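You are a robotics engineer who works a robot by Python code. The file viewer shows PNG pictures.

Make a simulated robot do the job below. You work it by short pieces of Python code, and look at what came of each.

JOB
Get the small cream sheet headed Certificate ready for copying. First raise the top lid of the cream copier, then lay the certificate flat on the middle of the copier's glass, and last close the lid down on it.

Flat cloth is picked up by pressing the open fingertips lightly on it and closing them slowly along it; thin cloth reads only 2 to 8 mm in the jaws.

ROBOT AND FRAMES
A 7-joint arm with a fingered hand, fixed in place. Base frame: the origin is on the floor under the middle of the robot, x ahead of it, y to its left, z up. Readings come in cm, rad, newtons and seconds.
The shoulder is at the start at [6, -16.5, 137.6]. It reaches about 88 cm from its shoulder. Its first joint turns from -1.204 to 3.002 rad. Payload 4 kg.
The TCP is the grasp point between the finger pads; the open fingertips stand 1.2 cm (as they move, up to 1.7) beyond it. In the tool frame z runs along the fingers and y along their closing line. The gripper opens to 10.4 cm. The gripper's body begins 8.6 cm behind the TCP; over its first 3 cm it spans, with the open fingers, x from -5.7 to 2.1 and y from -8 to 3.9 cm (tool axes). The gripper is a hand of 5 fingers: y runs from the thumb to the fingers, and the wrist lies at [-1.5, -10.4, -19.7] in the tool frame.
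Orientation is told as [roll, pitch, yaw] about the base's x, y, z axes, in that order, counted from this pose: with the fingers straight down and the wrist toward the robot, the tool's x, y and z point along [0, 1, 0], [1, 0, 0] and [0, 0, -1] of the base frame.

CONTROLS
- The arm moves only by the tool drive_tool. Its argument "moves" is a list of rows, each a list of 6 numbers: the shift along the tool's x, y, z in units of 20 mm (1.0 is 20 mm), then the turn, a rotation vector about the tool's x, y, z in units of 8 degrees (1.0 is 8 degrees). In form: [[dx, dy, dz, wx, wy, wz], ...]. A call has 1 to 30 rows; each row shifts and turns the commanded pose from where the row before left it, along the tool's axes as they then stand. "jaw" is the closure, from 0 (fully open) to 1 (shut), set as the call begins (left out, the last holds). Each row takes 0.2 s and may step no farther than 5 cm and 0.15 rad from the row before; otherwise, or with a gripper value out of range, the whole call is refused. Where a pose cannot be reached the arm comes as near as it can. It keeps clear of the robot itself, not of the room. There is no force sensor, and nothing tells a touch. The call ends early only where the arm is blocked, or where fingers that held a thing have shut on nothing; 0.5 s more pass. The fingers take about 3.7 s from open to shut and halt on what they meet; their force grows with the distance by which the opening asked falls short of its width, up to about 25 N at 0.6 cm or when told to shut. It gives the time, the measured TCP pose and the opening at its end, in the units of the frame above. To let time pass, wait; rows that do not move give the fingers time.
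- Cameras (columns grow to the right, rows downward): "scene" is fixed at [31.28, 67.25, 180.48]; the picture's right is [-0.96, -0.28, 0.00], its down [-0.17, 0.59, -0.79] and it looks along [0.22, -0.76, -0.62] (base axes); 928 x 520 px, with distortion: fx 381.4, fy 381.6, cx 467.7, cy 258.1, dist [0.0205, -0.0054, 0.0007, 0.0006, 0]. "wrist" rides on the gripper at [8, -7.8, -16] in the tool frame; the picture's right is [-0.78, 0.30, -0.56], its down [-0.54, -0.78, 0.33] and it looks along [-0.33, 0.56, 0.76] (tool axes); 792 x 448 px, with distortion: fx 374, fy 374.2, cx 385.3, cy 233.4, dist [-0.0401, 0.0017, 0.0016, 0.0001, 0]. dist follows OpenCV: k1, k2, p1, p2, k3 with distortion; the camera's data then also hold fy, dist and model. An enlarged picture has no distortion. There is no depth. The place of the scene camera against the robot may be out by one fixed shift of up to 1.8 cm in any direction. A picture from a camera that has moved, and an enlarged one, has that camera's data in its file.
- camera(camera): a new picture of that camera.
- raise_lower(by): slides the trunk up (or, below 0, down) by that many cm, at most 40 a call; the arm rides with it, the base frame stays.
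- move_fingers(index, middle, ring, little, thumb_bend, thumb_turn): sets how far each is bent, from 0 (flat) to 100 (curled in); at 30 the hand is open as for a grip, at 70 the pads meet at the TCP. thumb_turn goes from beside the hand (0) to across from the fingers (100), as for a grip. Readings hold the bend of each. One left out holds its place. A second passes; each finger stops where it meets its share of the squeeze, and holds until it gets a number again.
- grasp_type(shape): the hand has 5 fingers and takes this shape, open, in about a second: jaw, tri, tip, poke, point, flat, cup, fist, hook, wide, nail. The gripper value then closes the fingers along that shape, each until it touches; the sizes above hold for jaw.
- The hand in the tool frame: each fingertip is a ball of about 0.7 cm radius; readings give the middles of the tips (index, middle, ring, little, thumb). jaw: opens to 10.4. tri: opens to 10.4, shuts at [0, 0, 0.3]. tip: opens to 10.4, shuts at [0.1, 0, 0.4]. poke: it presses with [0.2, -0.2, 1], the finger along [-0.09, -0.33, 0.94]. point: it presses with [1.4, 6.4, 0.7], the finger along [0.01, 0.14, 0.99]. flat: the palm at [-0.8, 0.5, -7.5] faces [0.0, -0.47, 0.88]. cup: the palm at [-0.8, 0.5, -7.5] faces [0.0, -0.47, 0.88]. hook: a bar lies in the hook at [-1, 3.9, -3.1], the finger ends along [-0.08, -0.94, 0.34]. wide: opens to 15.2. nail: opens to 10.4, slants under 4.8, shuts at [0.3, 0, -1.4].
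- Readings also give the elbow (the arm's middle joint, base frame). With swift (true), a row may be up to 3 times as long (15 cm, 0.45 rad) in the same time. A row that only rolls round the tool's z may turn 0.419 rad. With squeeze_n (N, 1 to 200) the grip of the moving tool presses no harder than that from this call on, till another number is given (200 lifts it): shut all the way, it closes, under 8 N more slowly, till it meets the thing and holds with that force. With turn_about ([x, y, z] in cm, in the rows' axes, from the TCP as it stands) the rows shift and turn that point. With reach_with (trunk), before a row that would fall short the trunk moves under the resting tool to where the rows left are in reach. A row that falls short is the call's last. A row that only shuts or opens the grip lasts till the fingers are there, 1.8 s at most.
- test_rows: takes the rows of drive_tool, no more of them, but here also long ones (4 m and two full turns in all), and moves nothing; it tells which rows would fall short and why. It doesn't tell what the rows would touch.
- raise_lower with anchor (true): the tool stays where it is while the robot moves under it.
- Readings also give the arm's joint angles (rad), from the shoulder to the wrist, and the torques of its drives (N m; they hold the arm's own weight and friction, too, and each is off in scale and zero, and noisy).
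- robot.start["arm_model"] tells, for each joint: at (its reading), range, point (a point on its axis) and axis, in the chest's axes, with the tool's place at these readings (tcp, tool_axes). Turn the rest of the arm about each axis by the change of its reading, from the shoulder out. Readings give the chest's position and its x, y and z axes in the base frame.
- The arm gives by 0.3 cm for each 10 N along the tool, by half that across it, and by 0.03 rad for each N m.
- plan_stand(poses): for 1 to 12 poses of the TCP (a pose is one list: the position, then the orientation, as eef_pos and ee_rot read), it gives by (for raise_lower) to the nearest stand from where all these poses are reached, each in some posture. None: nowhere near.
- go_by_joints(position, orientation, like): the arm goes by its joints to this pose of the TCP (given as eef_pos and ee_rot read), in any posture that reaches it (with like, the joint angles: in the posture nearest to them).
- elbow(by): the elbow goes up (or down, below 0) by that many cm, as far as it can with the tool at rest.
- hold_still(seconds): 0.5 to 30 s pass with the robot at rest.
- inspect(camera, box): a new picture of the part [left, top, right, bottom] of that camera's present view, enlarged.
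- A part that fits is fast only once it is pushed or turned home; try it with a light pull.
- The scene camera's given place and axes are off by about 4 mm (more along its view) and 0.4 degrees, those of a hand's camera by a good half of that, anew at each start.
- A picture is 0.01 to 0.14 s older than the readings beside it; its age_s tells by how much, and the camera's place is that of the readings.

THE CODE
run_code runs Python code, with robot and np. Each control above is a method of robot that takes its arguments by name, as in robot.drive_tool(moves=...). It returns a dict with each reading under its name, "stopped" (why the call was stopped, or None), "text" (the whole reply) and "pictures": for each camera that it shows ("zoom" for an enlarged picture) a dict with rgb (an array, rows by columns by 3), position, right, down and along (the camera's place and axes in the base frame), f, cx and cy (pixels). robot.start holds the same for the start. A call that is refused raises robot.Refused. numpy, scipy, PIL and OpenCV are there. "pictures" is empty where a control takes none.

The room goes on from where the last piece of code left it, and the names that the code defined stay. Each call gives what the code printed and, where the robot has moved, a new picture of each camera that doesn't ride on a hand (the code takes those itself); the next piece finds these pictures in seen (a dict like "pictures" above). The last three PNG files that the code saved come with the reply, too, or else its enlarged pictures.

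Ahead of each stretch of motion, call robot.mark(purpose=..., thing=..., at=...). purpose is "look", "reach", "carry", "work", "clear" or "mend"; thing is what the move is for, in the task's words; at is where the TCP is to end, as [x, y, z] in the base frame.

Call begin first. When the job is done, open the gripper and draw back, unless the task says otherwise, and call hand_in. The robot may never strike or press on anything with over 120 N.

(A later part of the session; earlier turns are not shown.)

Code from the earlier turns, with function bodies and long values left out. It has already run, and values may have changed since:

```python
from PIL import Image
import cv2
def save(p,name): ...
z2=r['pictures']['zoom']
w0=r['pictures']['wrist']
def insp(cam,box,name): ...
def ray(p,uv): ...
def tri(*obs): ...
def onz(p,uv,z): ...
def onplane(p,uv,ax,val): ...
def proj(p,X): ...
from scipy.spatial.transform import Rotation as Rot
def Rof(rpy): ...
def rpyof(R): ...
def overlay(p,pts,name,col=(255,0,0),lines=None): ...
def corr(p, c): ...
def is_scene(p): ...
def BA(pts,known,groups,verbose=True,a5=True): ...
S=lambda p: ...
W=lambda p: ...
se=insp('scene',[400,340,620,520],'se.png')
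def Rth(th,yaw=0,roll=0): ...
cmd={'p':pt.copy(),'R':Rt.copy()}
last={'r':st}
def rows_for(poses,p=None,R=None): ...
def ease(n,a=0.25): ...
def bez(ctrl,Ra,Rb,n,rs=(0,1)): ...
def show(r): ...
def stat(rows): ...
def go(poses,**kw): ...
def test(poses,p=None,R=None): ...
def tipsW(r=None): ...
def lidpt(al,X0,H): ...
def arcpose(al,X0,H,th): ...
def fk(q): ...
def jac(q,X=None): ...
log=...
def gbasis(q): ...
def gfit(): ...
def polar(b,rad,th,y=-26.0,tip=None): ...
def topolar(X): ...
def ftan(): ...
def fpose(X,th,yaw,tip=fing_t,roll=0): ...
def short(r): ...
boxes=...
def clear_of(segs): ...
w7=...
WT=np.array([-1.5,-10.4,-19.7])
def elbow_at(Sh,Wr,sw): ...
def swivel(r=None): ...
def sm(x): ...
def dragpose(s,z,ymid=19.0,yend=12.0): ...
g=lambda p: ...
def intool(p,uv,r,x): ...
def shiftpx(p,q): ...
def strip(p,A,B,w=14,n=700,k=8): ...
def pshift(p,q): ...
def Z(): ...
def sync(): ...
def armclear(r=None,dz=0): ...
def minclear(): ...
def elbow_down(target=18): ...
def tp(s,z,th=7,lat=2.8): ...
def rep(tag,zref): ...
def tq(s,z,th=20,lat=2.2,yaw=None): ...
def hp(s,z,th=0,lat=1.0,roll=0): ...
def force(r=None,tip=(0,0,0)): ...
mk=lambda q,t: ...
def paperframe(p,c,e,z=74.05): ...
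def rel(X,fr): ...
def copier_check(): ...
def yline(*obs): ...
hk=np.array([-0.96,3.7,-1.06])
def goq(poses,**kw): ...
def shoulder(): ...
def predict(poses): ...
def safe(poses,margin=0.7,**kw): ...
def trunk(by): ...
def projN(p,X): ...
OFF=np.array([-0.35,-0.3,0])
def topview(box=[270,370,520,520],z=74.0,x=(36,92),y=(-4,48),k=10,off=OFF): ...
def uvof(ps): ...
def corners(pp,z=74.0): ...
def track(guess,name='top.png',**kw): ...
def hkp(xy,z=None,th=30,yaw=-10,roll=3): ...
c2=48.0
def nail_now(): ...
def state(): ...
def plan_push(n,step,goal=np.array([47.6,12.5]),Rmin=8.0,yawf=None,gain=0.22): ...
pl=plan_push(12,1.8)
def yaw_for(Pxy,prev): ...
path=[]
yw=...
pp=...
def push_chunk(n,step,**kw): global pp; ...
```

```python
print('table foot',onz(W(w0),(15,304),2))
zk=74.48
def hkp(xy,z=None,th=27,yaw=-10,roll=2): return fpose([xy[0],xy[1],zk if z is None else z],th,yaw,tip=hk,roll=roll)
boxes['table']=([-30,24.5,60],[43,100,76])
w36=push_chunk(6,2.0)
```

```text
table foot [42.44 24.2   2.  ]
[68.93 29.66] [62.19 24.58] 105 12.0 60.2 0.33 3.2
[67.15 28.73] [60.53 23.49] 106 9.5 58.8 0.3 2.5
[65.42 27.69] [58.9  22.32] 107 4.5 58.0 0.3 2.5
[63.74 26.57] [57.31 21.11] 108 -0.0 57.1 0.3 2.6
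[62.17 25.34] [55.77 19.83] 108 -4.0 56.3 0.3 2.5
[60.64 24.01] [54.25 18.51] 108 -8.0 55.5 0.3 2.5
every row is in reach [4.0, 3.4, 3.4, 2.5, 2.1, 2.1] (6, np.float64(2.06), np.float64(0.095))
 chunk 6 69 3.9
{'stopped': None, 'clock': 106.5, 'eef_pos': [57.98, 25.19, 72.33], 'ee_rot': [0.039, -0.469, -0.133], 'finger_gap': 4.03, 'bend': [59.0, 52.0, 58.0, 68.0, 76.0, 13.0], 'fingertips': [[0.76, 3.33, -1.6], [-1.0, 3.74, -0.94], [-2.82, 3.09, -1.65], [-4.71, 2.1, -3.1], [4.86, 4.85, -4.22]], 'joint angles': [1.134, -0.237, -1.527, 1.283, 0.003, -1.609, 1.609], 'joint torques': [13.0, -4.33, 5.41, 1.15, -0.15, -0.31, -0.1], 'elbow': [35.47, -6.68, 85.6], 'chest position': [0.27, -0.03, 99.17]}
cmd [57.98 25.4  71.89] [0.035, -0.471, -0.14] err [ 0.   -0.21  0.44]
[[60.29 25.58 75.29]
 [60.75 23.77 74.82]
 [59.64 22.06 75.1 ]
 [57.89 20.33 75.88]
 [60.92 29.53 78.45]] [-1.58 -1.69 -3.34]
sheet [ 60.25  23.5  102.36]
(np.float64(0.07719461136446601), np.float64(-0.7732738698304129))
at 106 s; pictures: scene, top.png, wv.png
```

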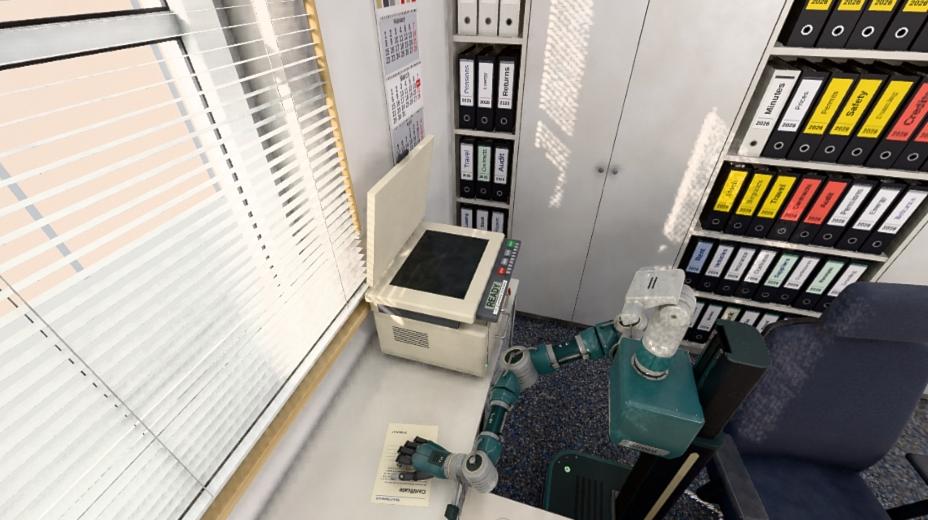

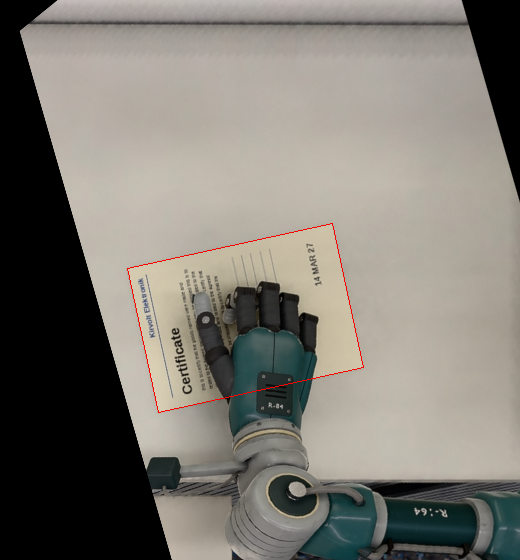

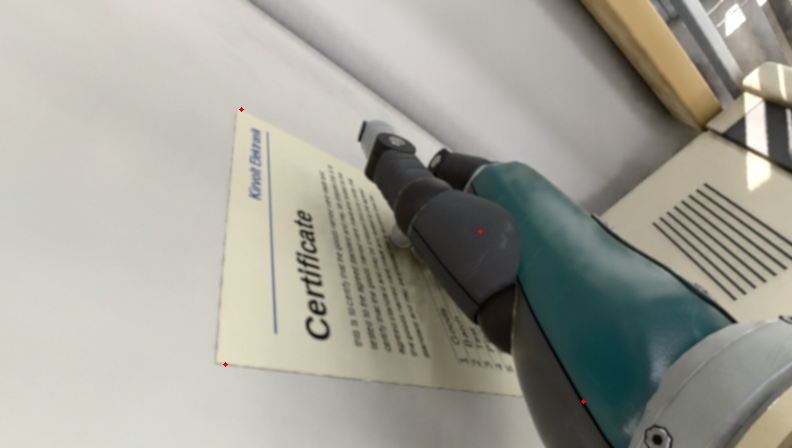

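```python
zk=74.4
def hkp(xy,z=None,th=28,yaw=-10,roll=3): return fpose([xy[0],xy[1],zk if z is None else z],th,yaw,tip=hk,roll=roll)
def rehook(e,yaw,gap=1.2):
    u,v=uvof(pp[2]);X=pp[:2]+e*u[:2]-(7.4+gap)*v[:2];end=hkp(X,75.2,yaw=yaw)
    n=max(4,int(np.linalg.norm(end[0]-cmd['p'])/2.6)+2)
    path=bez([cmd['p'],cmd['p']+[0,0,3],end[0]+[0,0,2.4],end[0]],cmd['R'],end[1],n)+[hkp(X,yaw=yaw)]
    t=robot.test_rows(moves=rows_for(path));print(short(t),predict(path),stat(rows_for(path)));assert 'every row' in t['text']
    robot.mark(purpose='mend',thing='certificate',at=[float(a) for a in path[-1][0]]);safe(path)
def push_step(n,step,goal):
    global pp
    pl=plan_push(n,step,goal=goal);yw0=float(np.degrees(rpyof(cmd['R'])[2]));yw1=yaw_for(pl[-1][0],yw0)[0];yw1=min(yw0,yw1)
    path=[hkp(P_[0],yaw=yw0+(yw1-yw0)*(i+1)/n) for i,P_ in enumerate(pl)]
    t=robot.test_rows(moves=rows_for(path));assert 'every row' in t['text'],t['text']
    robot.mark(purpose='work',thing='certificate',at=[float(a) for a in path[-1][0]])
    safe(path);pp=track(np.r_[pl[-1][1],pl[-1][2]]);print('state',np.round(state(),2),'z',tipsW()[:3,2],'F',force(tip=hk)[0],'yaw',yw1)
    return state()[1]<-6.9
rehook(3.6,8)
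goal=np.array([47.4,13.8])
for k in range(3):
    if not push_step(5,0.9,goal): break
wv=robot.camera(camera='wrist')['pictures']['wrist'];overlay(W(wv),list(corners(pp)),'wv.png')
```

```text
every row is in reach [3.9, 3.2, 3.1, 2.8, 2.4, 2.6] (6, np.float64(2.51), np.float64(0.073))
 chunk 6 72 4.3
 chunk 5 71 3.4
sheet [ 57.35  21.8  107.59]
state [ 2.2  -7.93] z [75.13 74.68 74.87] F [-1.34 -0.94 -3.68] yaw 1.0
 chunk 5 70 3.5
sheet [ 53.51  19.66 111.05]
state [ 1.4  -8.06] z [75.29 74.87 75.03] F [-2.03 -2.15 -4.93] yaw -6.0
 chunk 5 67 3.5
sheet [ 49.38  17.36 112.56]
state [ 1.01 -7.99] z [75.21 74.67 74.96] F [-1.48 -1.29 -3.2 ] yaw -13.0
at 112 s; pictures: scene, top.png, wv.png
```

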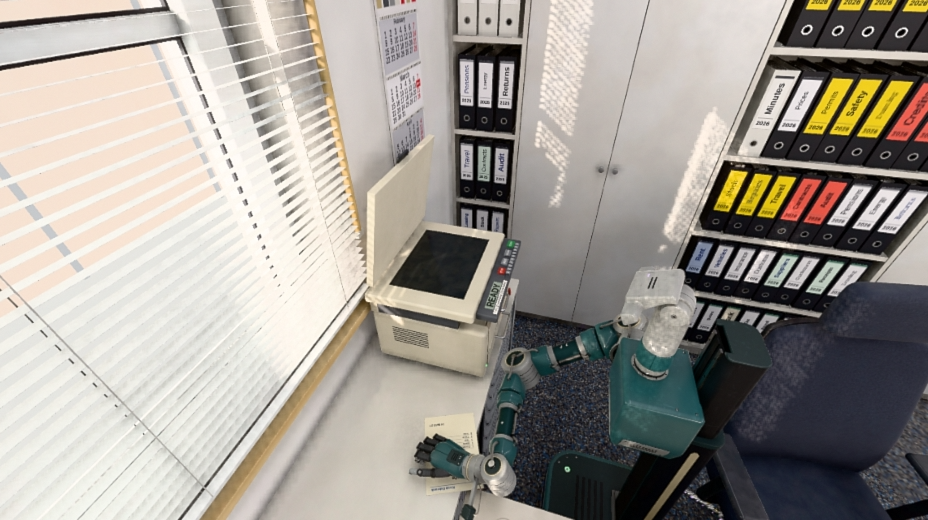

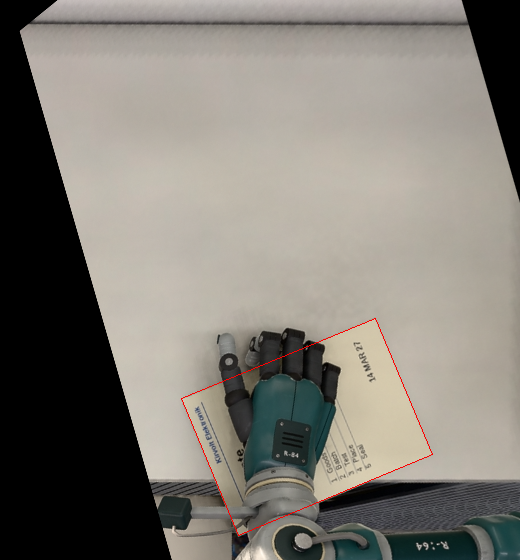

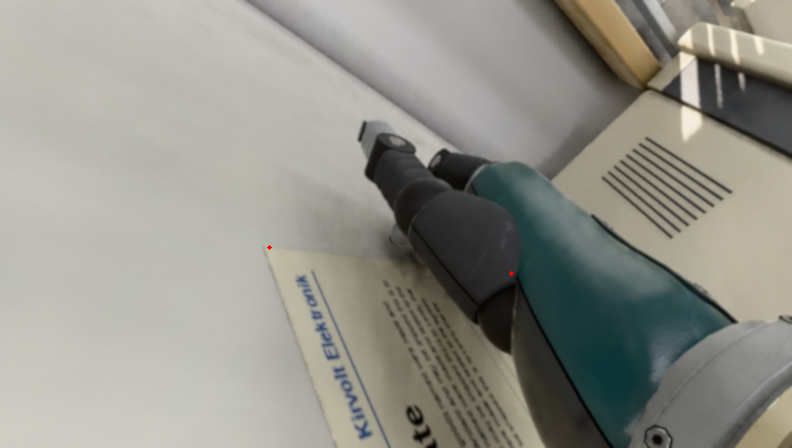

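```python
show(last['r'])
s37=insp('scene',[410,400,530,520],'s37.png');overlay(S(s37),list(corners(pp)-OFF),'s37.png')
s37b=insp('scene',[450,470,510,510],'s37b.png');overlay(S(s37b),list(corners(pp)-OFF),'s37b.png')
for x in(43,44,45):print('door bar',onplane(S(z2),(824,148),0,x),onplane(S(z2),(810,462),0,x))
```

```text
{'stopped': None, 'clock': 112.5, 'eef_pos': [53.66, 23.02, 72.21], 'ee_rot': [0.053, -0.486, -0.22], 'finger_gap': 3.99, 'bend': [59.0, 54.0, 58.0, 68.0, 76.0, 13.0], 'fingertips': [[0.76, 3.33, -1.6], [-0.98, 3.59, -0.94], [-2.89, 3.14, -1.61], [-4.71, 2.1, -3.1], [4.86, 4.85, -4.22]], 'joint angles': [1.082, -0.209, -1.543, 1.436, -0.061, -1.801, 1.665], 'joint torques': [11.64, -4.53, 5.62, 1.74, -0.2, -0.24, -0.07], 'elbow': [34.99, -7.51, 84.05], 'chest position': [0.16, -0.03, 99.22]}
cmd [53.69 23.33 71.77] [0.052, -0.489, -0.227] err [-0.03 -0.31  0.44]
s37.png {'position': array([ 31.28,  67.25, 180.48]), 'right': array([-0.96, -0.28,  0.  ]), 'down': array([-0.17,  0.59, -0.79]), 'along': array([ 0.22, -0.76, -0.62]), 'f': 1675.7, 'cx': 454.1, 'cy': -620.6, 'age_s': 0.029} (518, 928, 3)
s37b.png {'position': array([ 31.28,  67.25, 180.48]), 'right': array([-0.96, -0.28,  0.  ]), 'down': array([-0.17,  0.59, -0.79]), 'along': array([ 0.22, -0.76, -0.62]), 'f': 5037.4, 'cx': 303.6, 'cy': -2777.0, 'age_s': 0.029} (518, 928, 3)
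door bar [43.    9.41 82.14] [43.    9.53 35.33]
door bar [44.    4.69 73.87] [44.    4.82 23.18]
door bar [45.   -0.04 65.6 ] [45.    0.11 11.03]
at 112 s; pictures: s37.png, s37b.png
```

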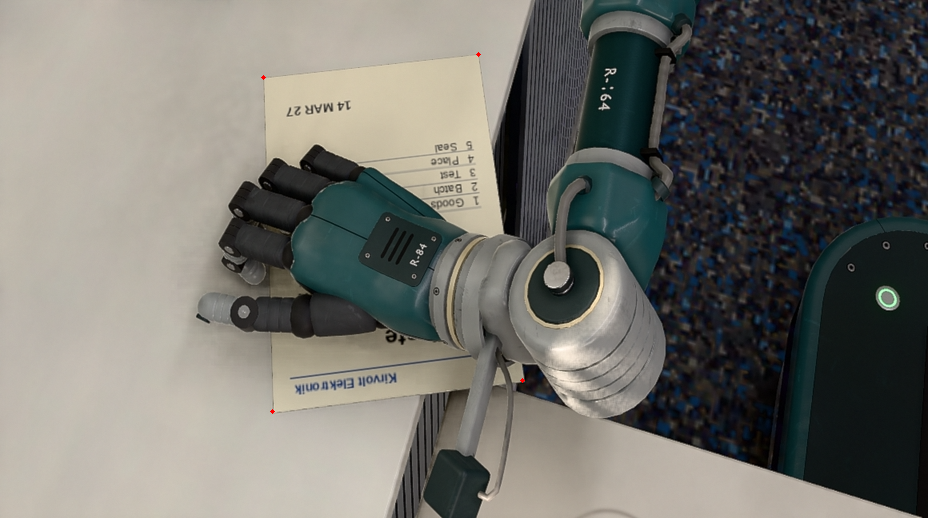

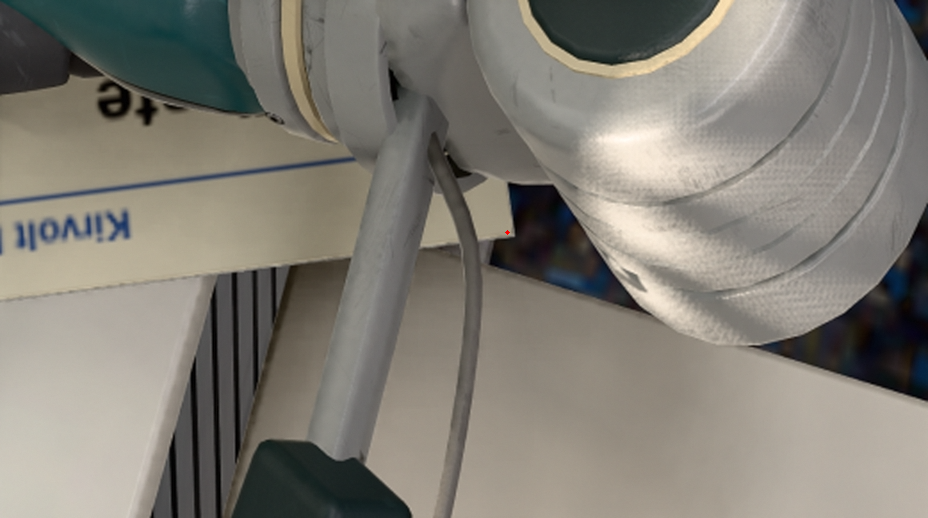

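```python
u,v=uvof(pp[2]);P0=(cmd['p']+cmd['R']@hk)[:2];dr=np.array([np.cos(np.radians(208)),np.sin(np.radians(208))])
path=[hkp(P0+dr*d,yaw=-13) for d in(0.7,1.45,2.15,2.7)]
t=test(path);assert 'every row' in t['text']
robot.mark(purpose='work',thing='certificate',at=[float(a) for a in path[-1][0]])
safe(path);pp=track(pp+[-2.4,-1.2,0],x=(30,70),y=(-4,40),k=12);print(state(),corners(pp))
u,v=uvof(pp[2]);yg=pp[2]-90;Cc=np.array([pp[0],pp[1],74.0])
grip=Cc+(7.4-2.3)*v+1.2*u;Qg=Rth(86,yg);pre=grip+5.5*v+[0,0,0.2]
print('grip',grip,'pre',pre)
keypts={'flange':([-1.5,-5.9,-13.8],4.2),'wrist':([-1.5,-10.4,-19.7],6),'cam':([8,-7.8,-17],3),'palm':([-0.8,1,-8.5],1.5),'thumb':([4.86,4.85,-4.22],0.9),'thumbbase':([2,-2,-9],2),'mid':([-1,3.7,-1],0.85),'little':([-4.7,2.1,-3.1],0.8)}
def handclear(poses,keys=keypts):
    out={}
    for k,(t_,rad) in keys.items():
        dmin=[]
        for p,Q in poses:
            X=p+Q@np.array(t_);d=X-Cc;dp=np.linalg.norm([max(0,abs(d@u)-10.5),max(0,abs(d@v)-7.4),d[2]])-rad
            db=list(clear_of({'a':(X,X,rad)}).values())[0][1];dmin.append((dp,db))
        out[k]=np.round(np.min(dmin,0),1).tolist()
    return out
boxes['table']=([-30,23.5,0],[43,100,74])
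pathg=bez([cmd['p'],cmd['p']+[1.5,0.6,5],cmd['p']+[-5,-3,12],pre+[0,0,13],pre],cmd['R'],Qg,16,rs=(0.08,0.9))
print(stat(rows_for(pathg)),handclear(pathg[1:]),predict(pathg))
t=test(pathg+[(grip,Qg)])
s38=insp('scene',[410,400,530,520],'s38.png');overlay(S(s38),list(corners(pp)-OFF),'s38.png')
```

```text
every row is in reach
fingertips at the last pose, as now bent (base frame): [[53.6, 21.9, 74.9], [53.8, 20.0, 74.4], [52.7, 18.3, 74.7], [50.8, 16.8, 75.4], [54.6, 25.7, 78.1]]
 chunk 4 67 3.5
sheet [ 47.09  16.1  113.3 ]
(np.float64(0.7209837938462428), np.float64(-8.060483827269904)) [[36.14 22.82 74.  ]
 [49.73 28.67 74.  ]
 [58.04  9.38 74.  ]
 [44.45  3.53 74.  ]]
grip [41.93 15.19 74.  ] pre [36.88 13.01 74.2 ]
(16, np.float64(2.27), np.float64(0.112)) {'flange': [4.4, 4.5], 'wrist': [6.1, 5.7], 'cam': [10.5, 5.2], 'palm': [5.7, 6.0], 'thumb': [5.6, 4.9], 'thumbbase': [4.4, 4.7], 'mid': [1.1, 1.3], 'little': [2.0, 2.3]} [4.2, 3.3, 2.6, 1.1, -0.6, -1.0, -1.1, -1.0, -0.4, 0.8, 1.1, 1.4, 1.7, 2.1, 2.4, 2.6]
every row is in reach
fingertips at the last pose, as now bent (base frame): [[40.4, 14.9, 77.6], [41.7, 13.5, 78.1], [41.9, 11.5, 77.4], [41.2, 9.3, 76.5], [36.5, 17.7, 79.4]]
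s38.png {'position': array([ 31.28,  67.25, 180.48]), 'right': array([-0.96, -0.28,  0.  ]), 'down': array([-0.17,  0.59, -0.79]), 'along': array([ 0.22, -0.76, -0.62]), 'f': 1675.7, 'cx': 454.1, 'cy': -620.6, 'age_s': 0.032} (518, 928, 3)
at 114 s; pictures: scene, top.png, s38.png
```

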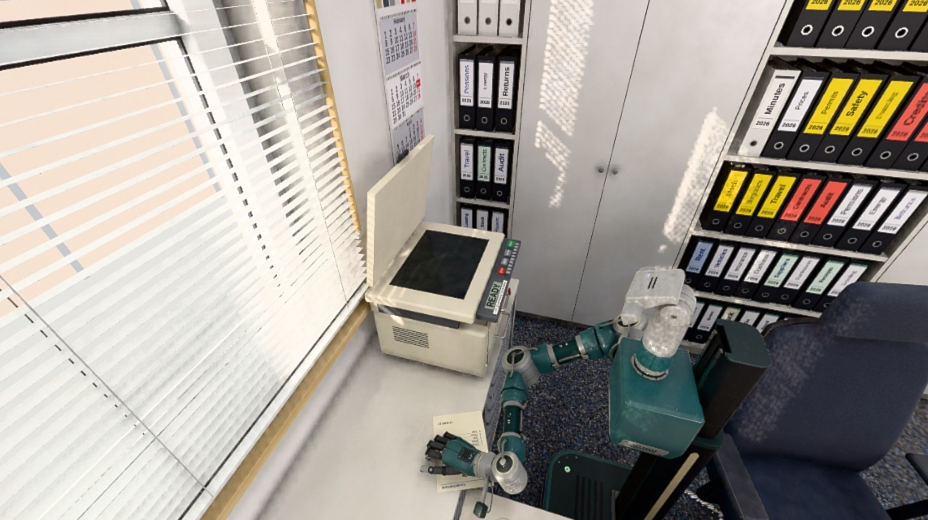

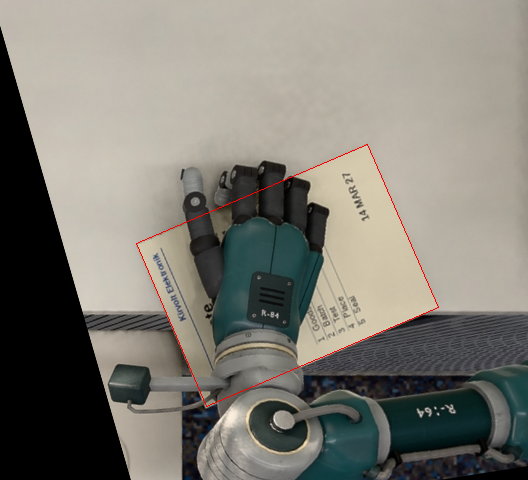

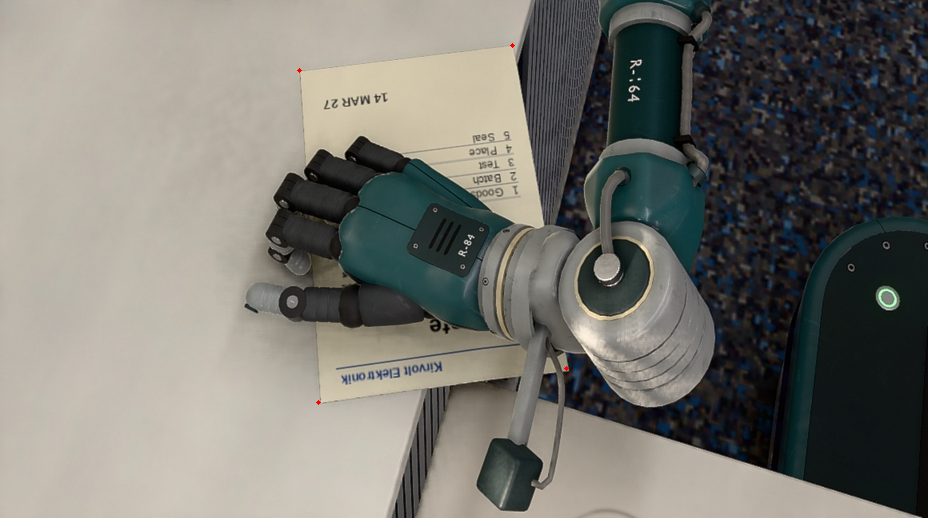

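```python
robot.mark(purpose='reach',thing='certificate',at=[float(a) for a in grip])
pathg=bez([cmd['p'],cmd['p']+[3,1.2,4],cmd['p']+[-7,-2,10],pre+[0,1,11],pre],cmd['R'],Qg,14,rs=(0.1,0.95))
print(stat(rows_for(pathg)),handclear(pathg[1:]),predict(pathg))
t=test(pathg);assert 'every row' in t['text'] and stat(rows_for(pathg))[2]<0.15
safe(pathg)
r=robot.grasp_type(shape='jaw');show(r);print(tipsW(),swivel(),armclear())
w39=robot.camera(camera='wrist')['pictures']['wrist'];overlay(W(w39),list(corners(pp))+[grip],'w39.png',lines=[(Cc+7.4*v+a*u,Cc+7.4*v+(a+1)*u) for a in range(-10,9,2)])
s39=insp('scene',[420,400,580,520],'s39.png');overlay(S(s39),list(corners(pp)-OFF)+list(tipsW()-OFF),'s39.png')
```

```text
(14, np.float64(2.42), np.float64(0.123)) {'flange': [4.6, 4.6], 'wrist': [6.2, 5.9], 'cam': [10.7, 4.1], 'palm': [5.9, 6.2], 'thumb': [6.0, 5.1], 'thumbbase': [4.5, 4.8], 'mid': [1.4, 1.5], 'little': [2.1, 2.4]} [4.2, 3.3, 2.6, 1.2, -0.4, -0.7, -0.5, 0.2, 1.6, 2.0, 1.9, 2.3, 2.4, 2.6]
every row is in reach
fingertips at the last pose, as now bent (base frame): [[35.4, 12.7, 77.9], [36.7, 11.3, 78.3], [36.9, 9.3, 77.6], [36.2, 7.1, 76.7], [31.5, 15.5, 79.6]]
 chunk 4 71 5.0
 chunk 10 69 8.6
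{'stopped': None, 'clock': 119.2, 'eef_pos': [36.99, 12.6, 74.54], 'ee_rot': [0.05, -1.497, 0.36], 'finger_gap': 9.79, 'bend': [30.0, 31.0, 31.0, 31.0, 32.0, 90.0], 'fingertips': [[0.6, 5.93, 0.25], [-1.16, 5.82, 0.4], [-2.82, 5.81, 0.06], [-4.4, 5.56, -1.91], [0.66, -5.64, 0.24]], 'joint angles': [0.791, 0.328, -2.047, 1.927, -1.557, -1.677, 1.82], 'joint torques': [8.85, -0.61, 4.41, 4.52, -0.86, -0.32, -0.09], 'elbow': [28.73, -25.57, 75.34], 'chest position': [0.12, -0.13, 99.15]}
cmd [36.88 13.01 74.2 ] [-0.0, -1.501, 0.407] err [ 0.11 -0.41  0.34]
[[37.39 13.4  80.44]
 [38.22 11.85 80.31]
 [38.57 10.19 80.32]
 [37.38  7.95 80.21]
 [36.56 13.15 68.9 ]] (68, np.float64(0.35)) {'upper': ('handles', 8.6), 'fore': ('handles', 8.9)}
s39.png {'position': array([ 31.28,  67.25, 180.48]), 'right': array([-0.96, -0.28,  0.  ]), 'down': array([-0.17,  0.59, -0.79]), 'along': array([ 0.22, -0.76, -0.62]), 'f': 1673.4, 'cx': 323.3, 'cy': -619.0, 'age_s': 0.048} (518, 928, 3)
at 119 s; pictures: scene, w39.png, s39.png
```

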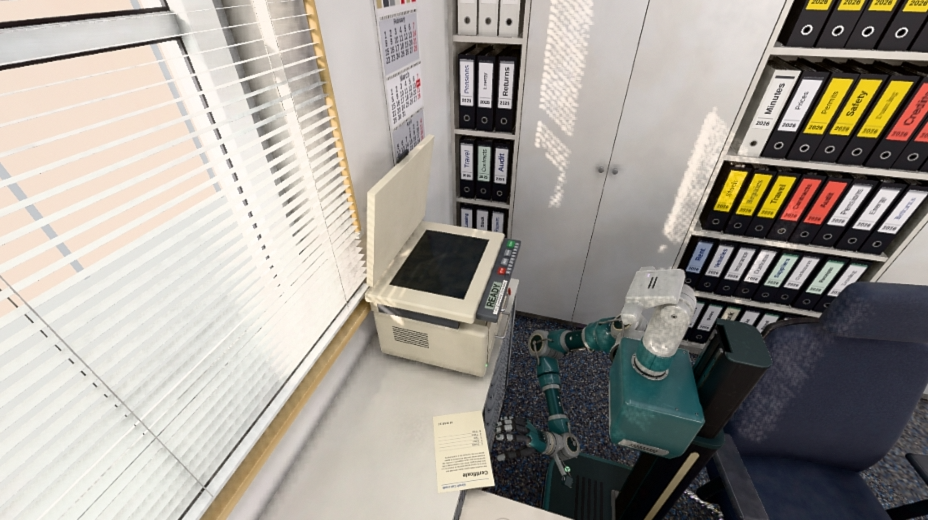

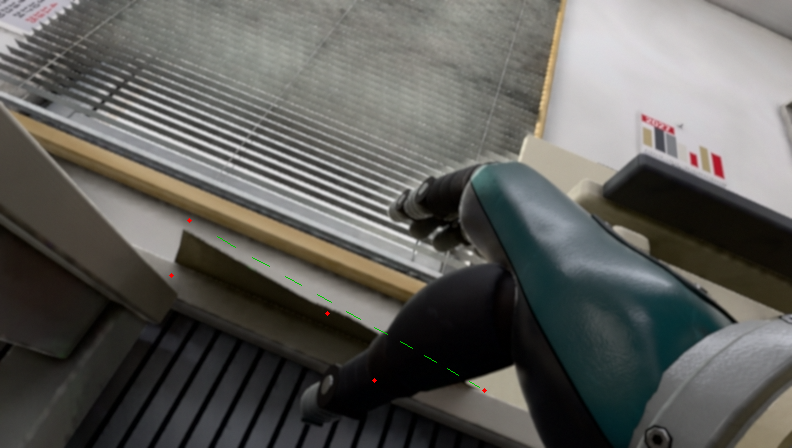

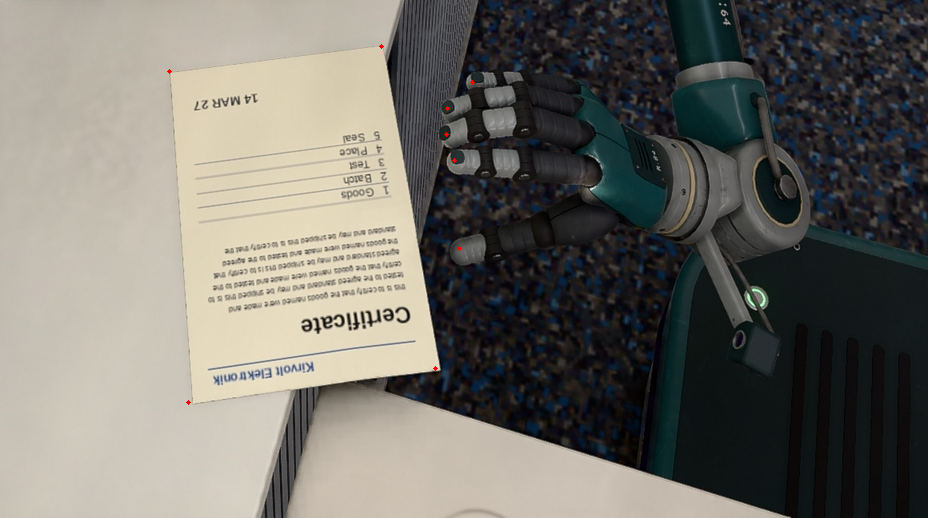

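```python
w39a=insp('wrist',[160,205,400,360],'w39a.png')
s39a=insp('scene',[470,400,510,500],'s39a.png')
pp=track(pp,None,x=(30,70),y=(-4,40),k=12)
print(tri((W(w39),(183,229)),(S(s39),(440,369))))
```

```text
w39a.png {'position': array([18.81, 13.41, 67.81]), 'right': array([-0.18, -0.93,  0.33]), 'down': array([ 0.47, -0.38, -0.8 ]), 'along': array([0.87, 0.01, 0.5 ]), 'f': 1060.6, 'cx': 700.4, 'cy': 82.5, 'age_s': 0.045} (447, 792, 3)
s39a.png {'position': array([ 31.28,  67.25, 180.48]), 'right': array([-0.96, -0.28,  0.  ]), 'down': array([-0.17,  0.59, -0.79]), 'along': array([ 0.22, -0.76, -0.62]), 'f': 2009.2, 'cx': 347.3, 'cy': -744.4, 'age_s': 0.048} (518, 928, 3)
sheet [ 46.97  16.07 113.81]
(array([36.23, 22.86, 73.48]), [0.01, 0.01])
at 119 s; pictures: w39a.png, s39a.png
```

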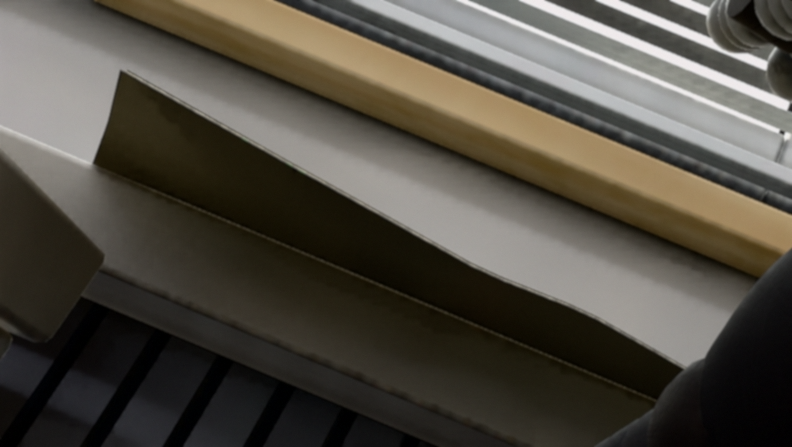

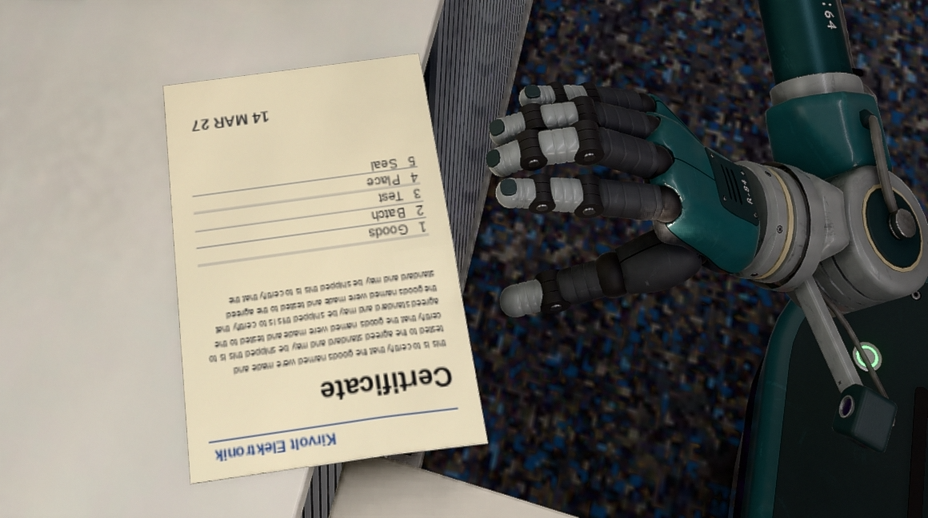

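```python
log.append((last['r']['joint angles'],last['r']['joint torques']))
u,v=uvof(pp[2]);Cc=np.array([pp[0],pp[1],74.0])
def onedge(p,uv):
    o,d=ray(p,uv);t_=((Cc+7.4*v-o)@v)/(d@v);X=o+d*t_;return round(float((X-Cc)@u),2),round(float(X[2]),2)
print([onedge(W(w39a),uv) for uv in[(121,70),(300,169),(470,264),(580,310),(682,367)]],'desk edge',yline((W(w39a),(94,163)),(S(s39a),(310,467))))
grip=Cc+(7.4-2.4)*v+1.0*u;grip[2]=73.95
sync();Qg=Rth(87,pp[2]-90)
path=bez([cmd['p'],grip],cmd['R'],Qg,6)+[(grip,Qg)]*3
robot.mark(purpose='reach',thing='certificate',at=[float(a) for a in grip])
r=goq(path[:6],jaw=0.6);show(r);print(tipsW())
w40=insp('wrist',[160,150,520,400],'w40.png')
```

```text
[(10.49, 73.39), (7.19, 73.42), (3.63, 73.44), (1.2, 73.73), (-1.39, 73.75)] desk edge (array([44.39, 73.79]), array([-0.,  0.]))
{'stopped': None, 'clock': 120.9, 'eef_pos': [41.96, 14.89, 74.04], 'ee_rot': [0.095, -1.516, 0.318], 'finger_gap': 4.11, 'bend': [54.0, 55.0, 54.0, 54.0, 54.0, 100.0], 'fingertips': [[0.64, 2.79, 0.4], [-1.08, 2.75, 0.42], [-2.77, 2.96, 0.03], [-4.37, 3.04, -1.16], [-0.01, -2.83, 0.29]], 'joint angles': [0.831, 0.269, -1.986, 1.777, -1.487, -1.625, 1.932], 'joint torques': [10.14, -0.98, 5.0, 3.98, -0.82, -0.4, -0.08], 'elbow': [29.87, -23.61, 76.18], 'chest position': [0.15, -0.1, 99.31]}
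cmd [41.99 14.96 73.95] [0.0, -1.518, 0.416] err [-0.03 -0.07  0.09]
[[42.21 15.68 76.81]
 [42.92 14.12 76.76]
 [43.25 12.42 76.98]
 [42.81 10.47 77.12]
 [42.08 14.95 71.2 ]]
w40.png {'position': array([23.7 , 15.82, 66.87]), 'right': array([-0.18, -0.93,  0.32]), 'down': array([ 0.48, -0.37, -0.8 ]), 'along': array([0.86, 0.01, 0.51]), 'f': 655.9, 'cx': 478.3, 'cy': 149.2, 'age_s': 0.05} (447, 792, 3)
at 121 s; pictures: scene, w40.png
```

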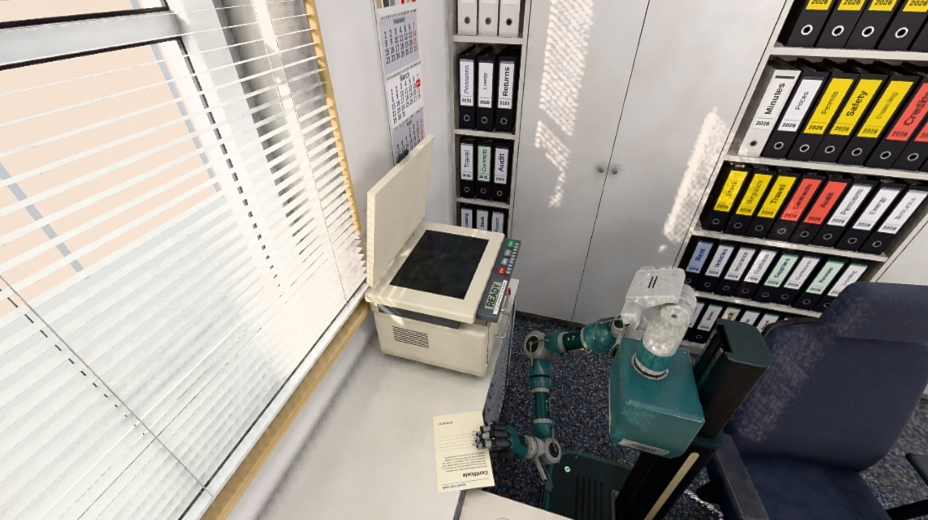

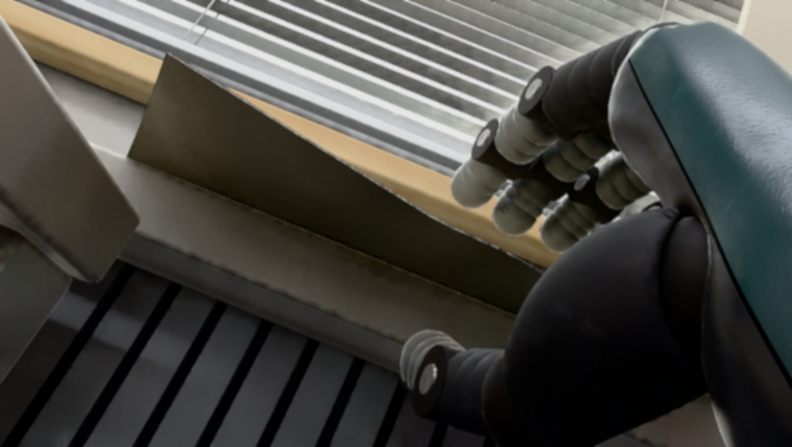

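```python
r=goq([(grip,Qg)]*2,jaw=1.0,squeeze_n=15);show(r)
w41=insp('wrist',[160,150,520,400],'w41.png');s41=insp('scene',[420,400,540,510],'s41.png')
```

```text
{'stopped': None, 'clock': 123.2, 'eef_pos': [42.01, 14.97, 74.05], 'ee_rot': [0.058, -1.515, 0.356], 'finger_gap': 0.01, 'bend': [70.0, 71.0, 71.0, 72.0, 68.0, 100.0], 'fingertips': [[0.42, 0.14, 0.42], [-1.06, 0.31, 0.37], [-2.63, 0.34, 0.09], [-4.32, 0.22, -1.28], [-0.01, -0.88, 0.27]], 'joint angles': [0.833, 0.269, -1.986, 1.778, -1.489, -1.623, 1.929], 'joint torques': [9.33, -0.79, 3.85, 2.99, -0.13, -0.23, -0.05], 'elbow': [29.97, -23.61, 76.58], 'chest position': [0.12, -0.09, 99.31]}
cmd [41.99 14.96 73.95] [0.0, -1.518, 0.416] err [0.02 0.01 0.1 ]
w41.png {'position': array([23.74, 15.71, 67.08]), 'right': array([-0.18, -0.93,  0.32]), 'down': array([ 0.48, -0.37, -0.79]), 'along': array([0.86, 0.01, 0.51]), 'f': 655.9, 'cx': 478.3, 'cy': 149.2, 'age_s': 0.023} (447, 792, 3)
s41.png {'position': array([ 31.28,  67.25, 180.48]), 'right': array([-0.96, -0.28,  0.  ]), 'down': array([-0.17,  0.59, -0.79]), 'along': array([ 0.22, -0.76, -0.62]), 'f': 1826.0, 'cx': 405.6, 'cy': -676.2, 'age_s': 0.027} (518, 928, 3)
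at 123 s; pictures: scene, w41.png, s41.png
```

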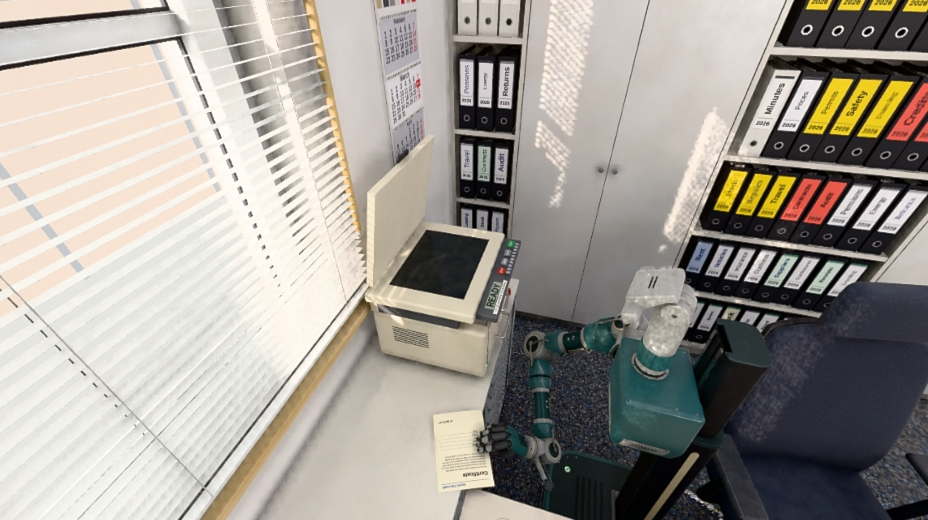

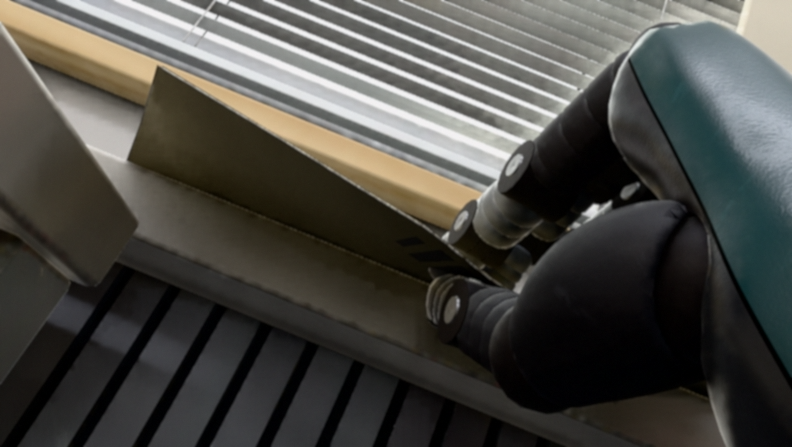

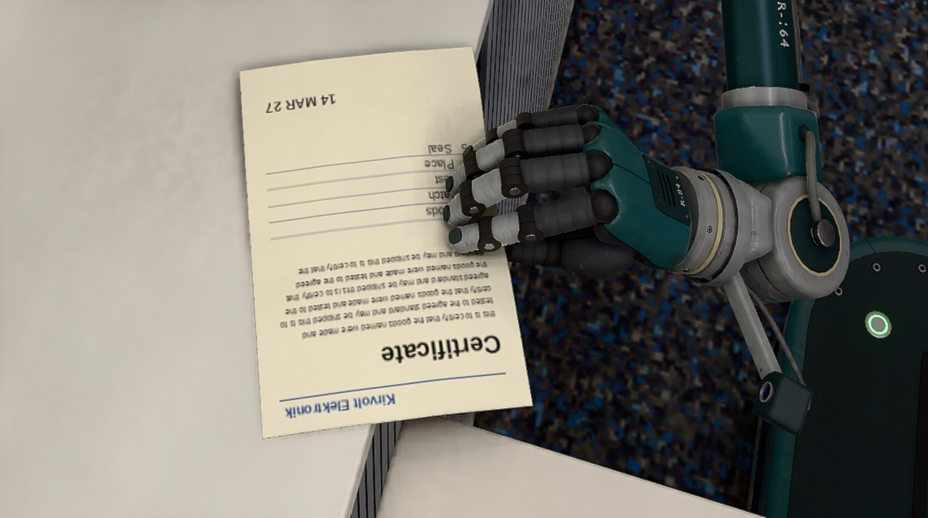

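```python
end=grip+[0,0,6]-2.0*v
path=bez([cmd['p'],cmd['p']+[0,0,4.5],end],Qg,Rth(84,pp[2]-90),6)
robot.mark(purpose='carry',thing='certificate',at=[61.5,-27.3,105.5])
safe(path);show(last['r'])
w42=robot.camera(camera='wrist')['pictures']['wrist'];save(w42,'w42.png');s42=insp('scene',[410,400,530,520],'s42.png')
```

```text
chunk 3 73 6.4
 chunk 2 74 5.2
 chunk 1 73 5.4
{'stopped': None, 'clock': 125.5, 'eef_pos': [43.93, 15.77, 79.83], 'ee_rot': [0.005, -1.471, 0.409], 'finger_gap': 0.01, 'bend': [70.0, 71.0, 71.0, 72.0, 69.0, 100.0], 'fingertips': [[0.76, 0.15, 0.42], [-1.08, 0.23, 0.36], [-2.69, 0.31, -0.04], [-4.19, 0.02, -1.21], [0.09, -0.89, 0.26]], 'joint angles': [0.927, 0.288, -1.899, 1.936, -1.342, -1.538, 1.81], 'joint torques': [11.03, -1.62, 5.75, 4.06, -0.89, -0.24, -0.07], 'elbow': [31.92, -24.31, 78.72], 'chest position': [0.15, -0.05, 99.18]}
cmd [43.82 15.77 79.95] [0.0, -1.466, 0.416] err [ 0.11 -0.   -0.12]
s42.png {'position': array([ 31.28,  67.25, 180.48]), 'right': array([-0.96, -0.28,  0.  ]), 'down': array([-0.17,  0.59, -0.79]), 'along': array([ 0.22, -0.76, -0.62]), 'f': 1675.7, 'cx': 454.1, 'cy': -620.6, 'age_s': 0.017} (518, 928, 3)
at 126 s; pictures: scene, w42.png, s42.png
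```

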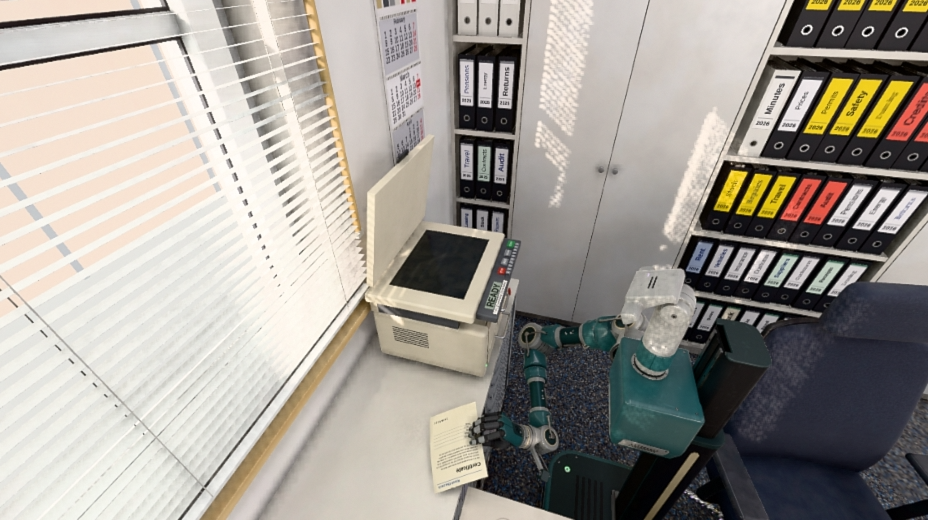

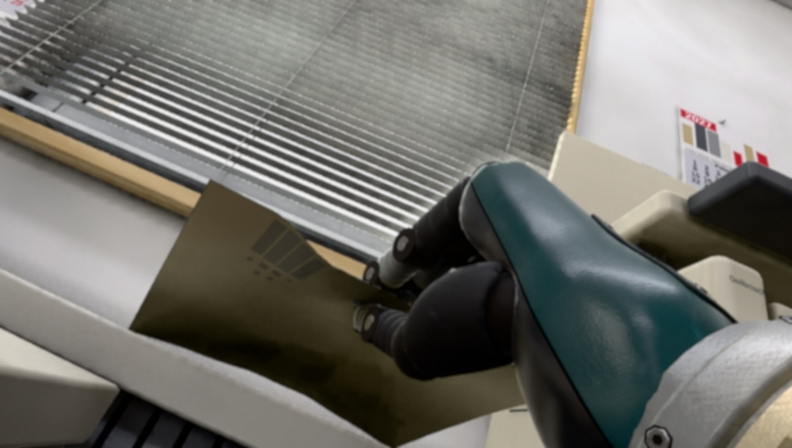

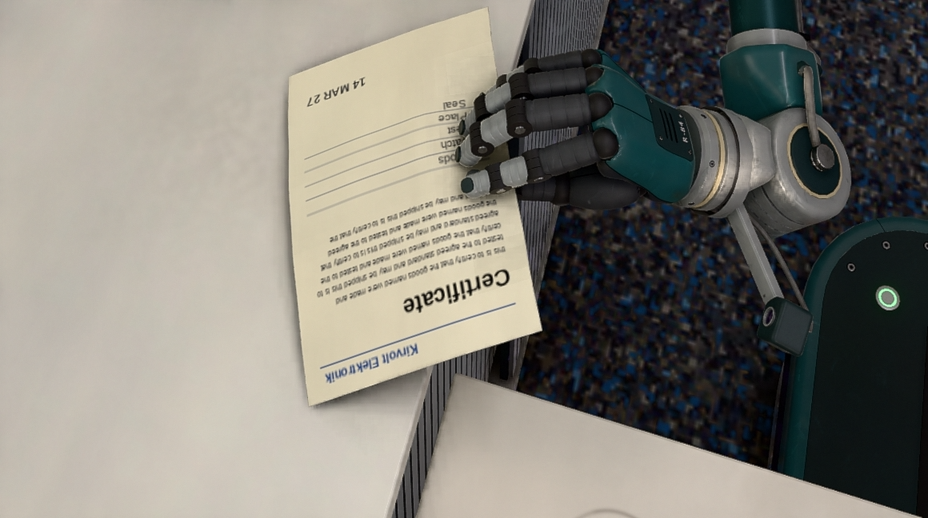

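```python
trunk(12);show(last['r'])
w43=robot.camera(camera='wrist')['pictures']['wrist'];save(w43,'w43.png');s43=insp('scene',[400,360,540,500],'s43.png')
```

```text
trunk clear [{'upper': ('handles', 5.4), 'fore': ('handles', 5.7)}, {'upper': ('handles', 5.4), 'fore': ('handles', 5.7)}]
trunk None [0.3, -0.23, 111.12] [ 0.06 -0.18 -0.01]
{'stopped': None, 'clock': 127.5, 'eef_pos': [43.88, 15.59, 91.94], 'ee_rot': [0.026, -1.462, 0.388], 'finger_gap': 0.01, 'bend': [70.0, 71.0, 71.0, 72.0, 68.0, 100.0], 'fingertips': [[0.76, 0.05, 0.37], [-1.1, 0.15, 0.33], [-2.67, 0.31, -0.08], [-4.19, 0.02, -1.21], [0.09, -0.89, 0.26]], 'joint angles': [0.934, 0.29, -1.904, 1.946, -1.326, -1.543, 1.806], 'joint torques': [11.32, -1.59, 5.92, 4.04, -0.89, -0.2, -0.09], 'elbow': [31.94, -24.35, 90.89], 'chest position': [0.3, -0.23, 111.12]}
cmd [43.82 15.77 91.95] [0.0, -1.466, 0.416] err [ 0.06 -0.18 -0.01]
s43.png {'position': array([ 31.28,  67.25, 180.48]), 'right': array([-0.96, -0.28,  0.  ]), 'down': array([-0.17,  0.59, -0.79]), 'along': array([ 0.22, -0.76, -0.62]), 'f': 1431.3, 'cx': 455.4, 'cy': -381.2, 'age_s': 0.023} (518, 928, 3)
at 128 s; pictures: scene, w43.png, s43.png
```

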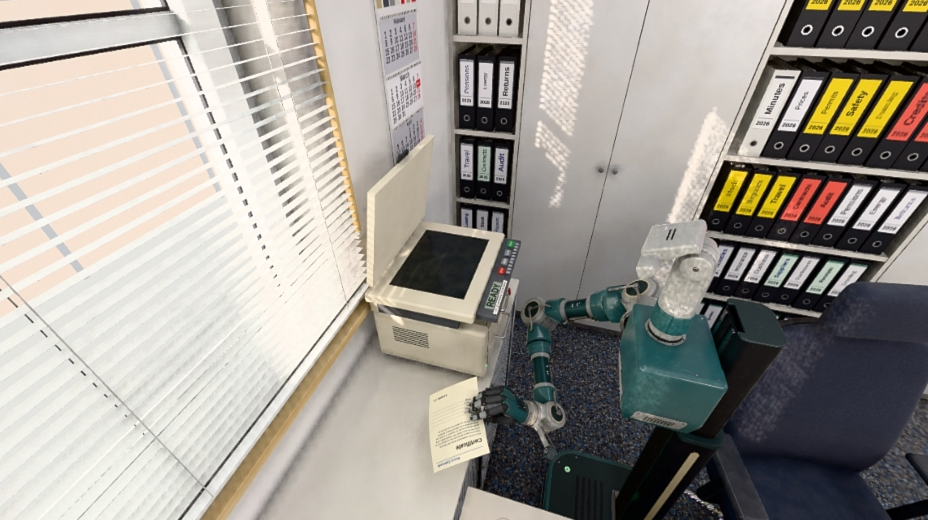

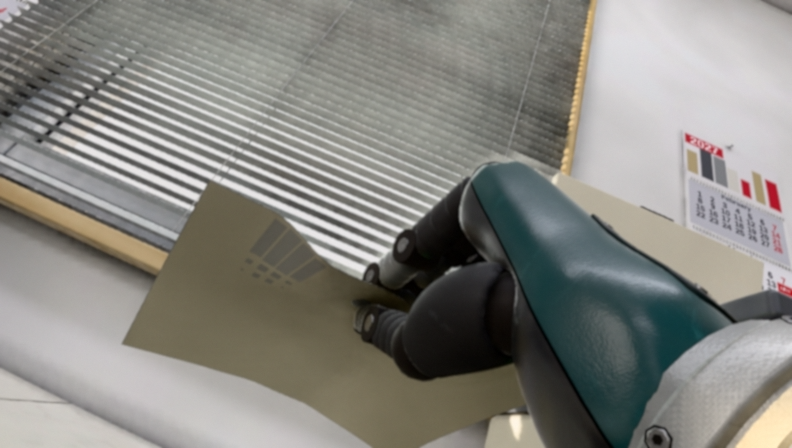

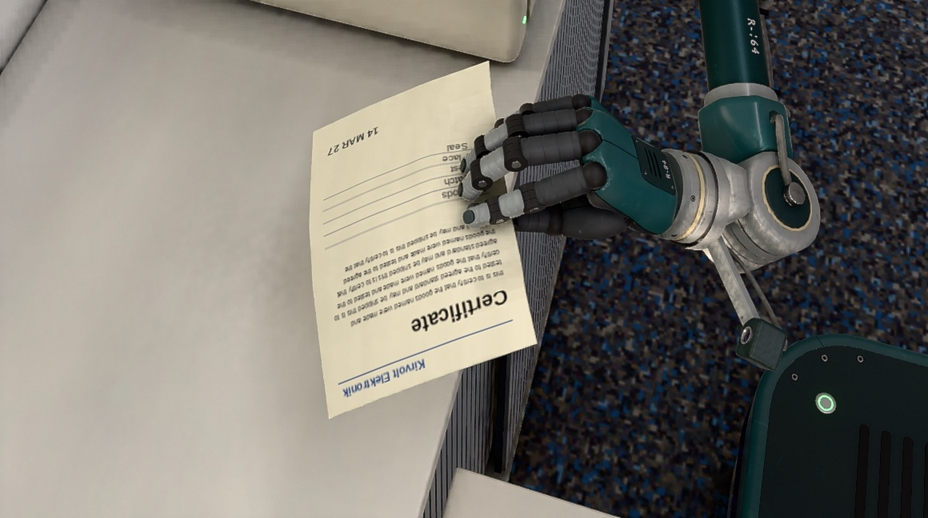

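```python
r43=last['r'];log.append((r43['joint angles'],r43['joint torques']))
s43a=insp('scene',[458,385,502,422],'s43a.png');w43a=insp('wrist',[290,210,470,350],'w43a.png')
tool=lambda X,r=None:Rof((r or last['r'])['ee_rot']).T@(np.array(X)-(r or last['r'])['eef_pos'])
def So(p):
    q=S(p);q['position']=q['position']+OFF;return q
for n,a,b in[('near left',(210,180),(537,346)),('far left',(122,343),(330,418))]:
    X,e=tri((W(w43),a),(So(s43),b));print(n,X,e,tool(X))
def Rinv(beta,yaw=0): return Rth(90-beta,yaw)@Rot.from_euler('z',np.pi).as_matrix()
dz=26
dn=np.array([0,0,-dz])
for sgn in(1,-1):
    ps=[(np.array([52,8,124])+dn,Rth(62,15)),(np.array([58,-10,124])+dn,Rth(45,5))]
    for k in range(1,7): ps.append((np.array([58+k*0.5,-10-k*2.9,124-k*0.5])+dn,Rth(45,0)@Rot.from_euler('z',sgn*np.pi*k/6).as_matrix()))
    ps+=[(np.array([61.5,-27.3,106])+dn,Rinv(50)),(np.array([61.5,-27.3,106])+dn,Rinv(70))]
    print(sgn,short(robot.test_rows(moves=rows_for(ps))))
```

```text
s43a.png {'position': array([ 31.28,  67.25, 180.48]), 'right': array([-0.96, -0.28,  0.  ]), 'down': array([-0.17,  0.59, -0.79]), 'along': array([ 0.22, -0.76, -0.62]), 'f': 5393.3, 'cx': 291.1, 'cy': -1787.6, 'age_s': 0.023} (518, 928, 3)
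w43a.png {'position': array([25.32, 16.32, 85.92]), 'right': array([-0.16, -0.92,  0.35]), 'down': array([ 0.44, -0.39, -0.81]), 'along': array([0.88, 0.02, 0.47]), 'f': 1189.0, 'cx': 412.9, 'cy': 74.6, 'age_s': 0.019} (447, 792, 3)
near left [37.64 23.4  91.47] [0.05, 0.05] [ 9.66 -0.78 -2.51]
far left [49.82 28.6  85.12] [0.02, 0.02] [ 9.51 -5.65 11.35]
1 every row is in reach
-1 every row is in reach
at 128 s; pictures: scene, s43a.png, w43a.png
```

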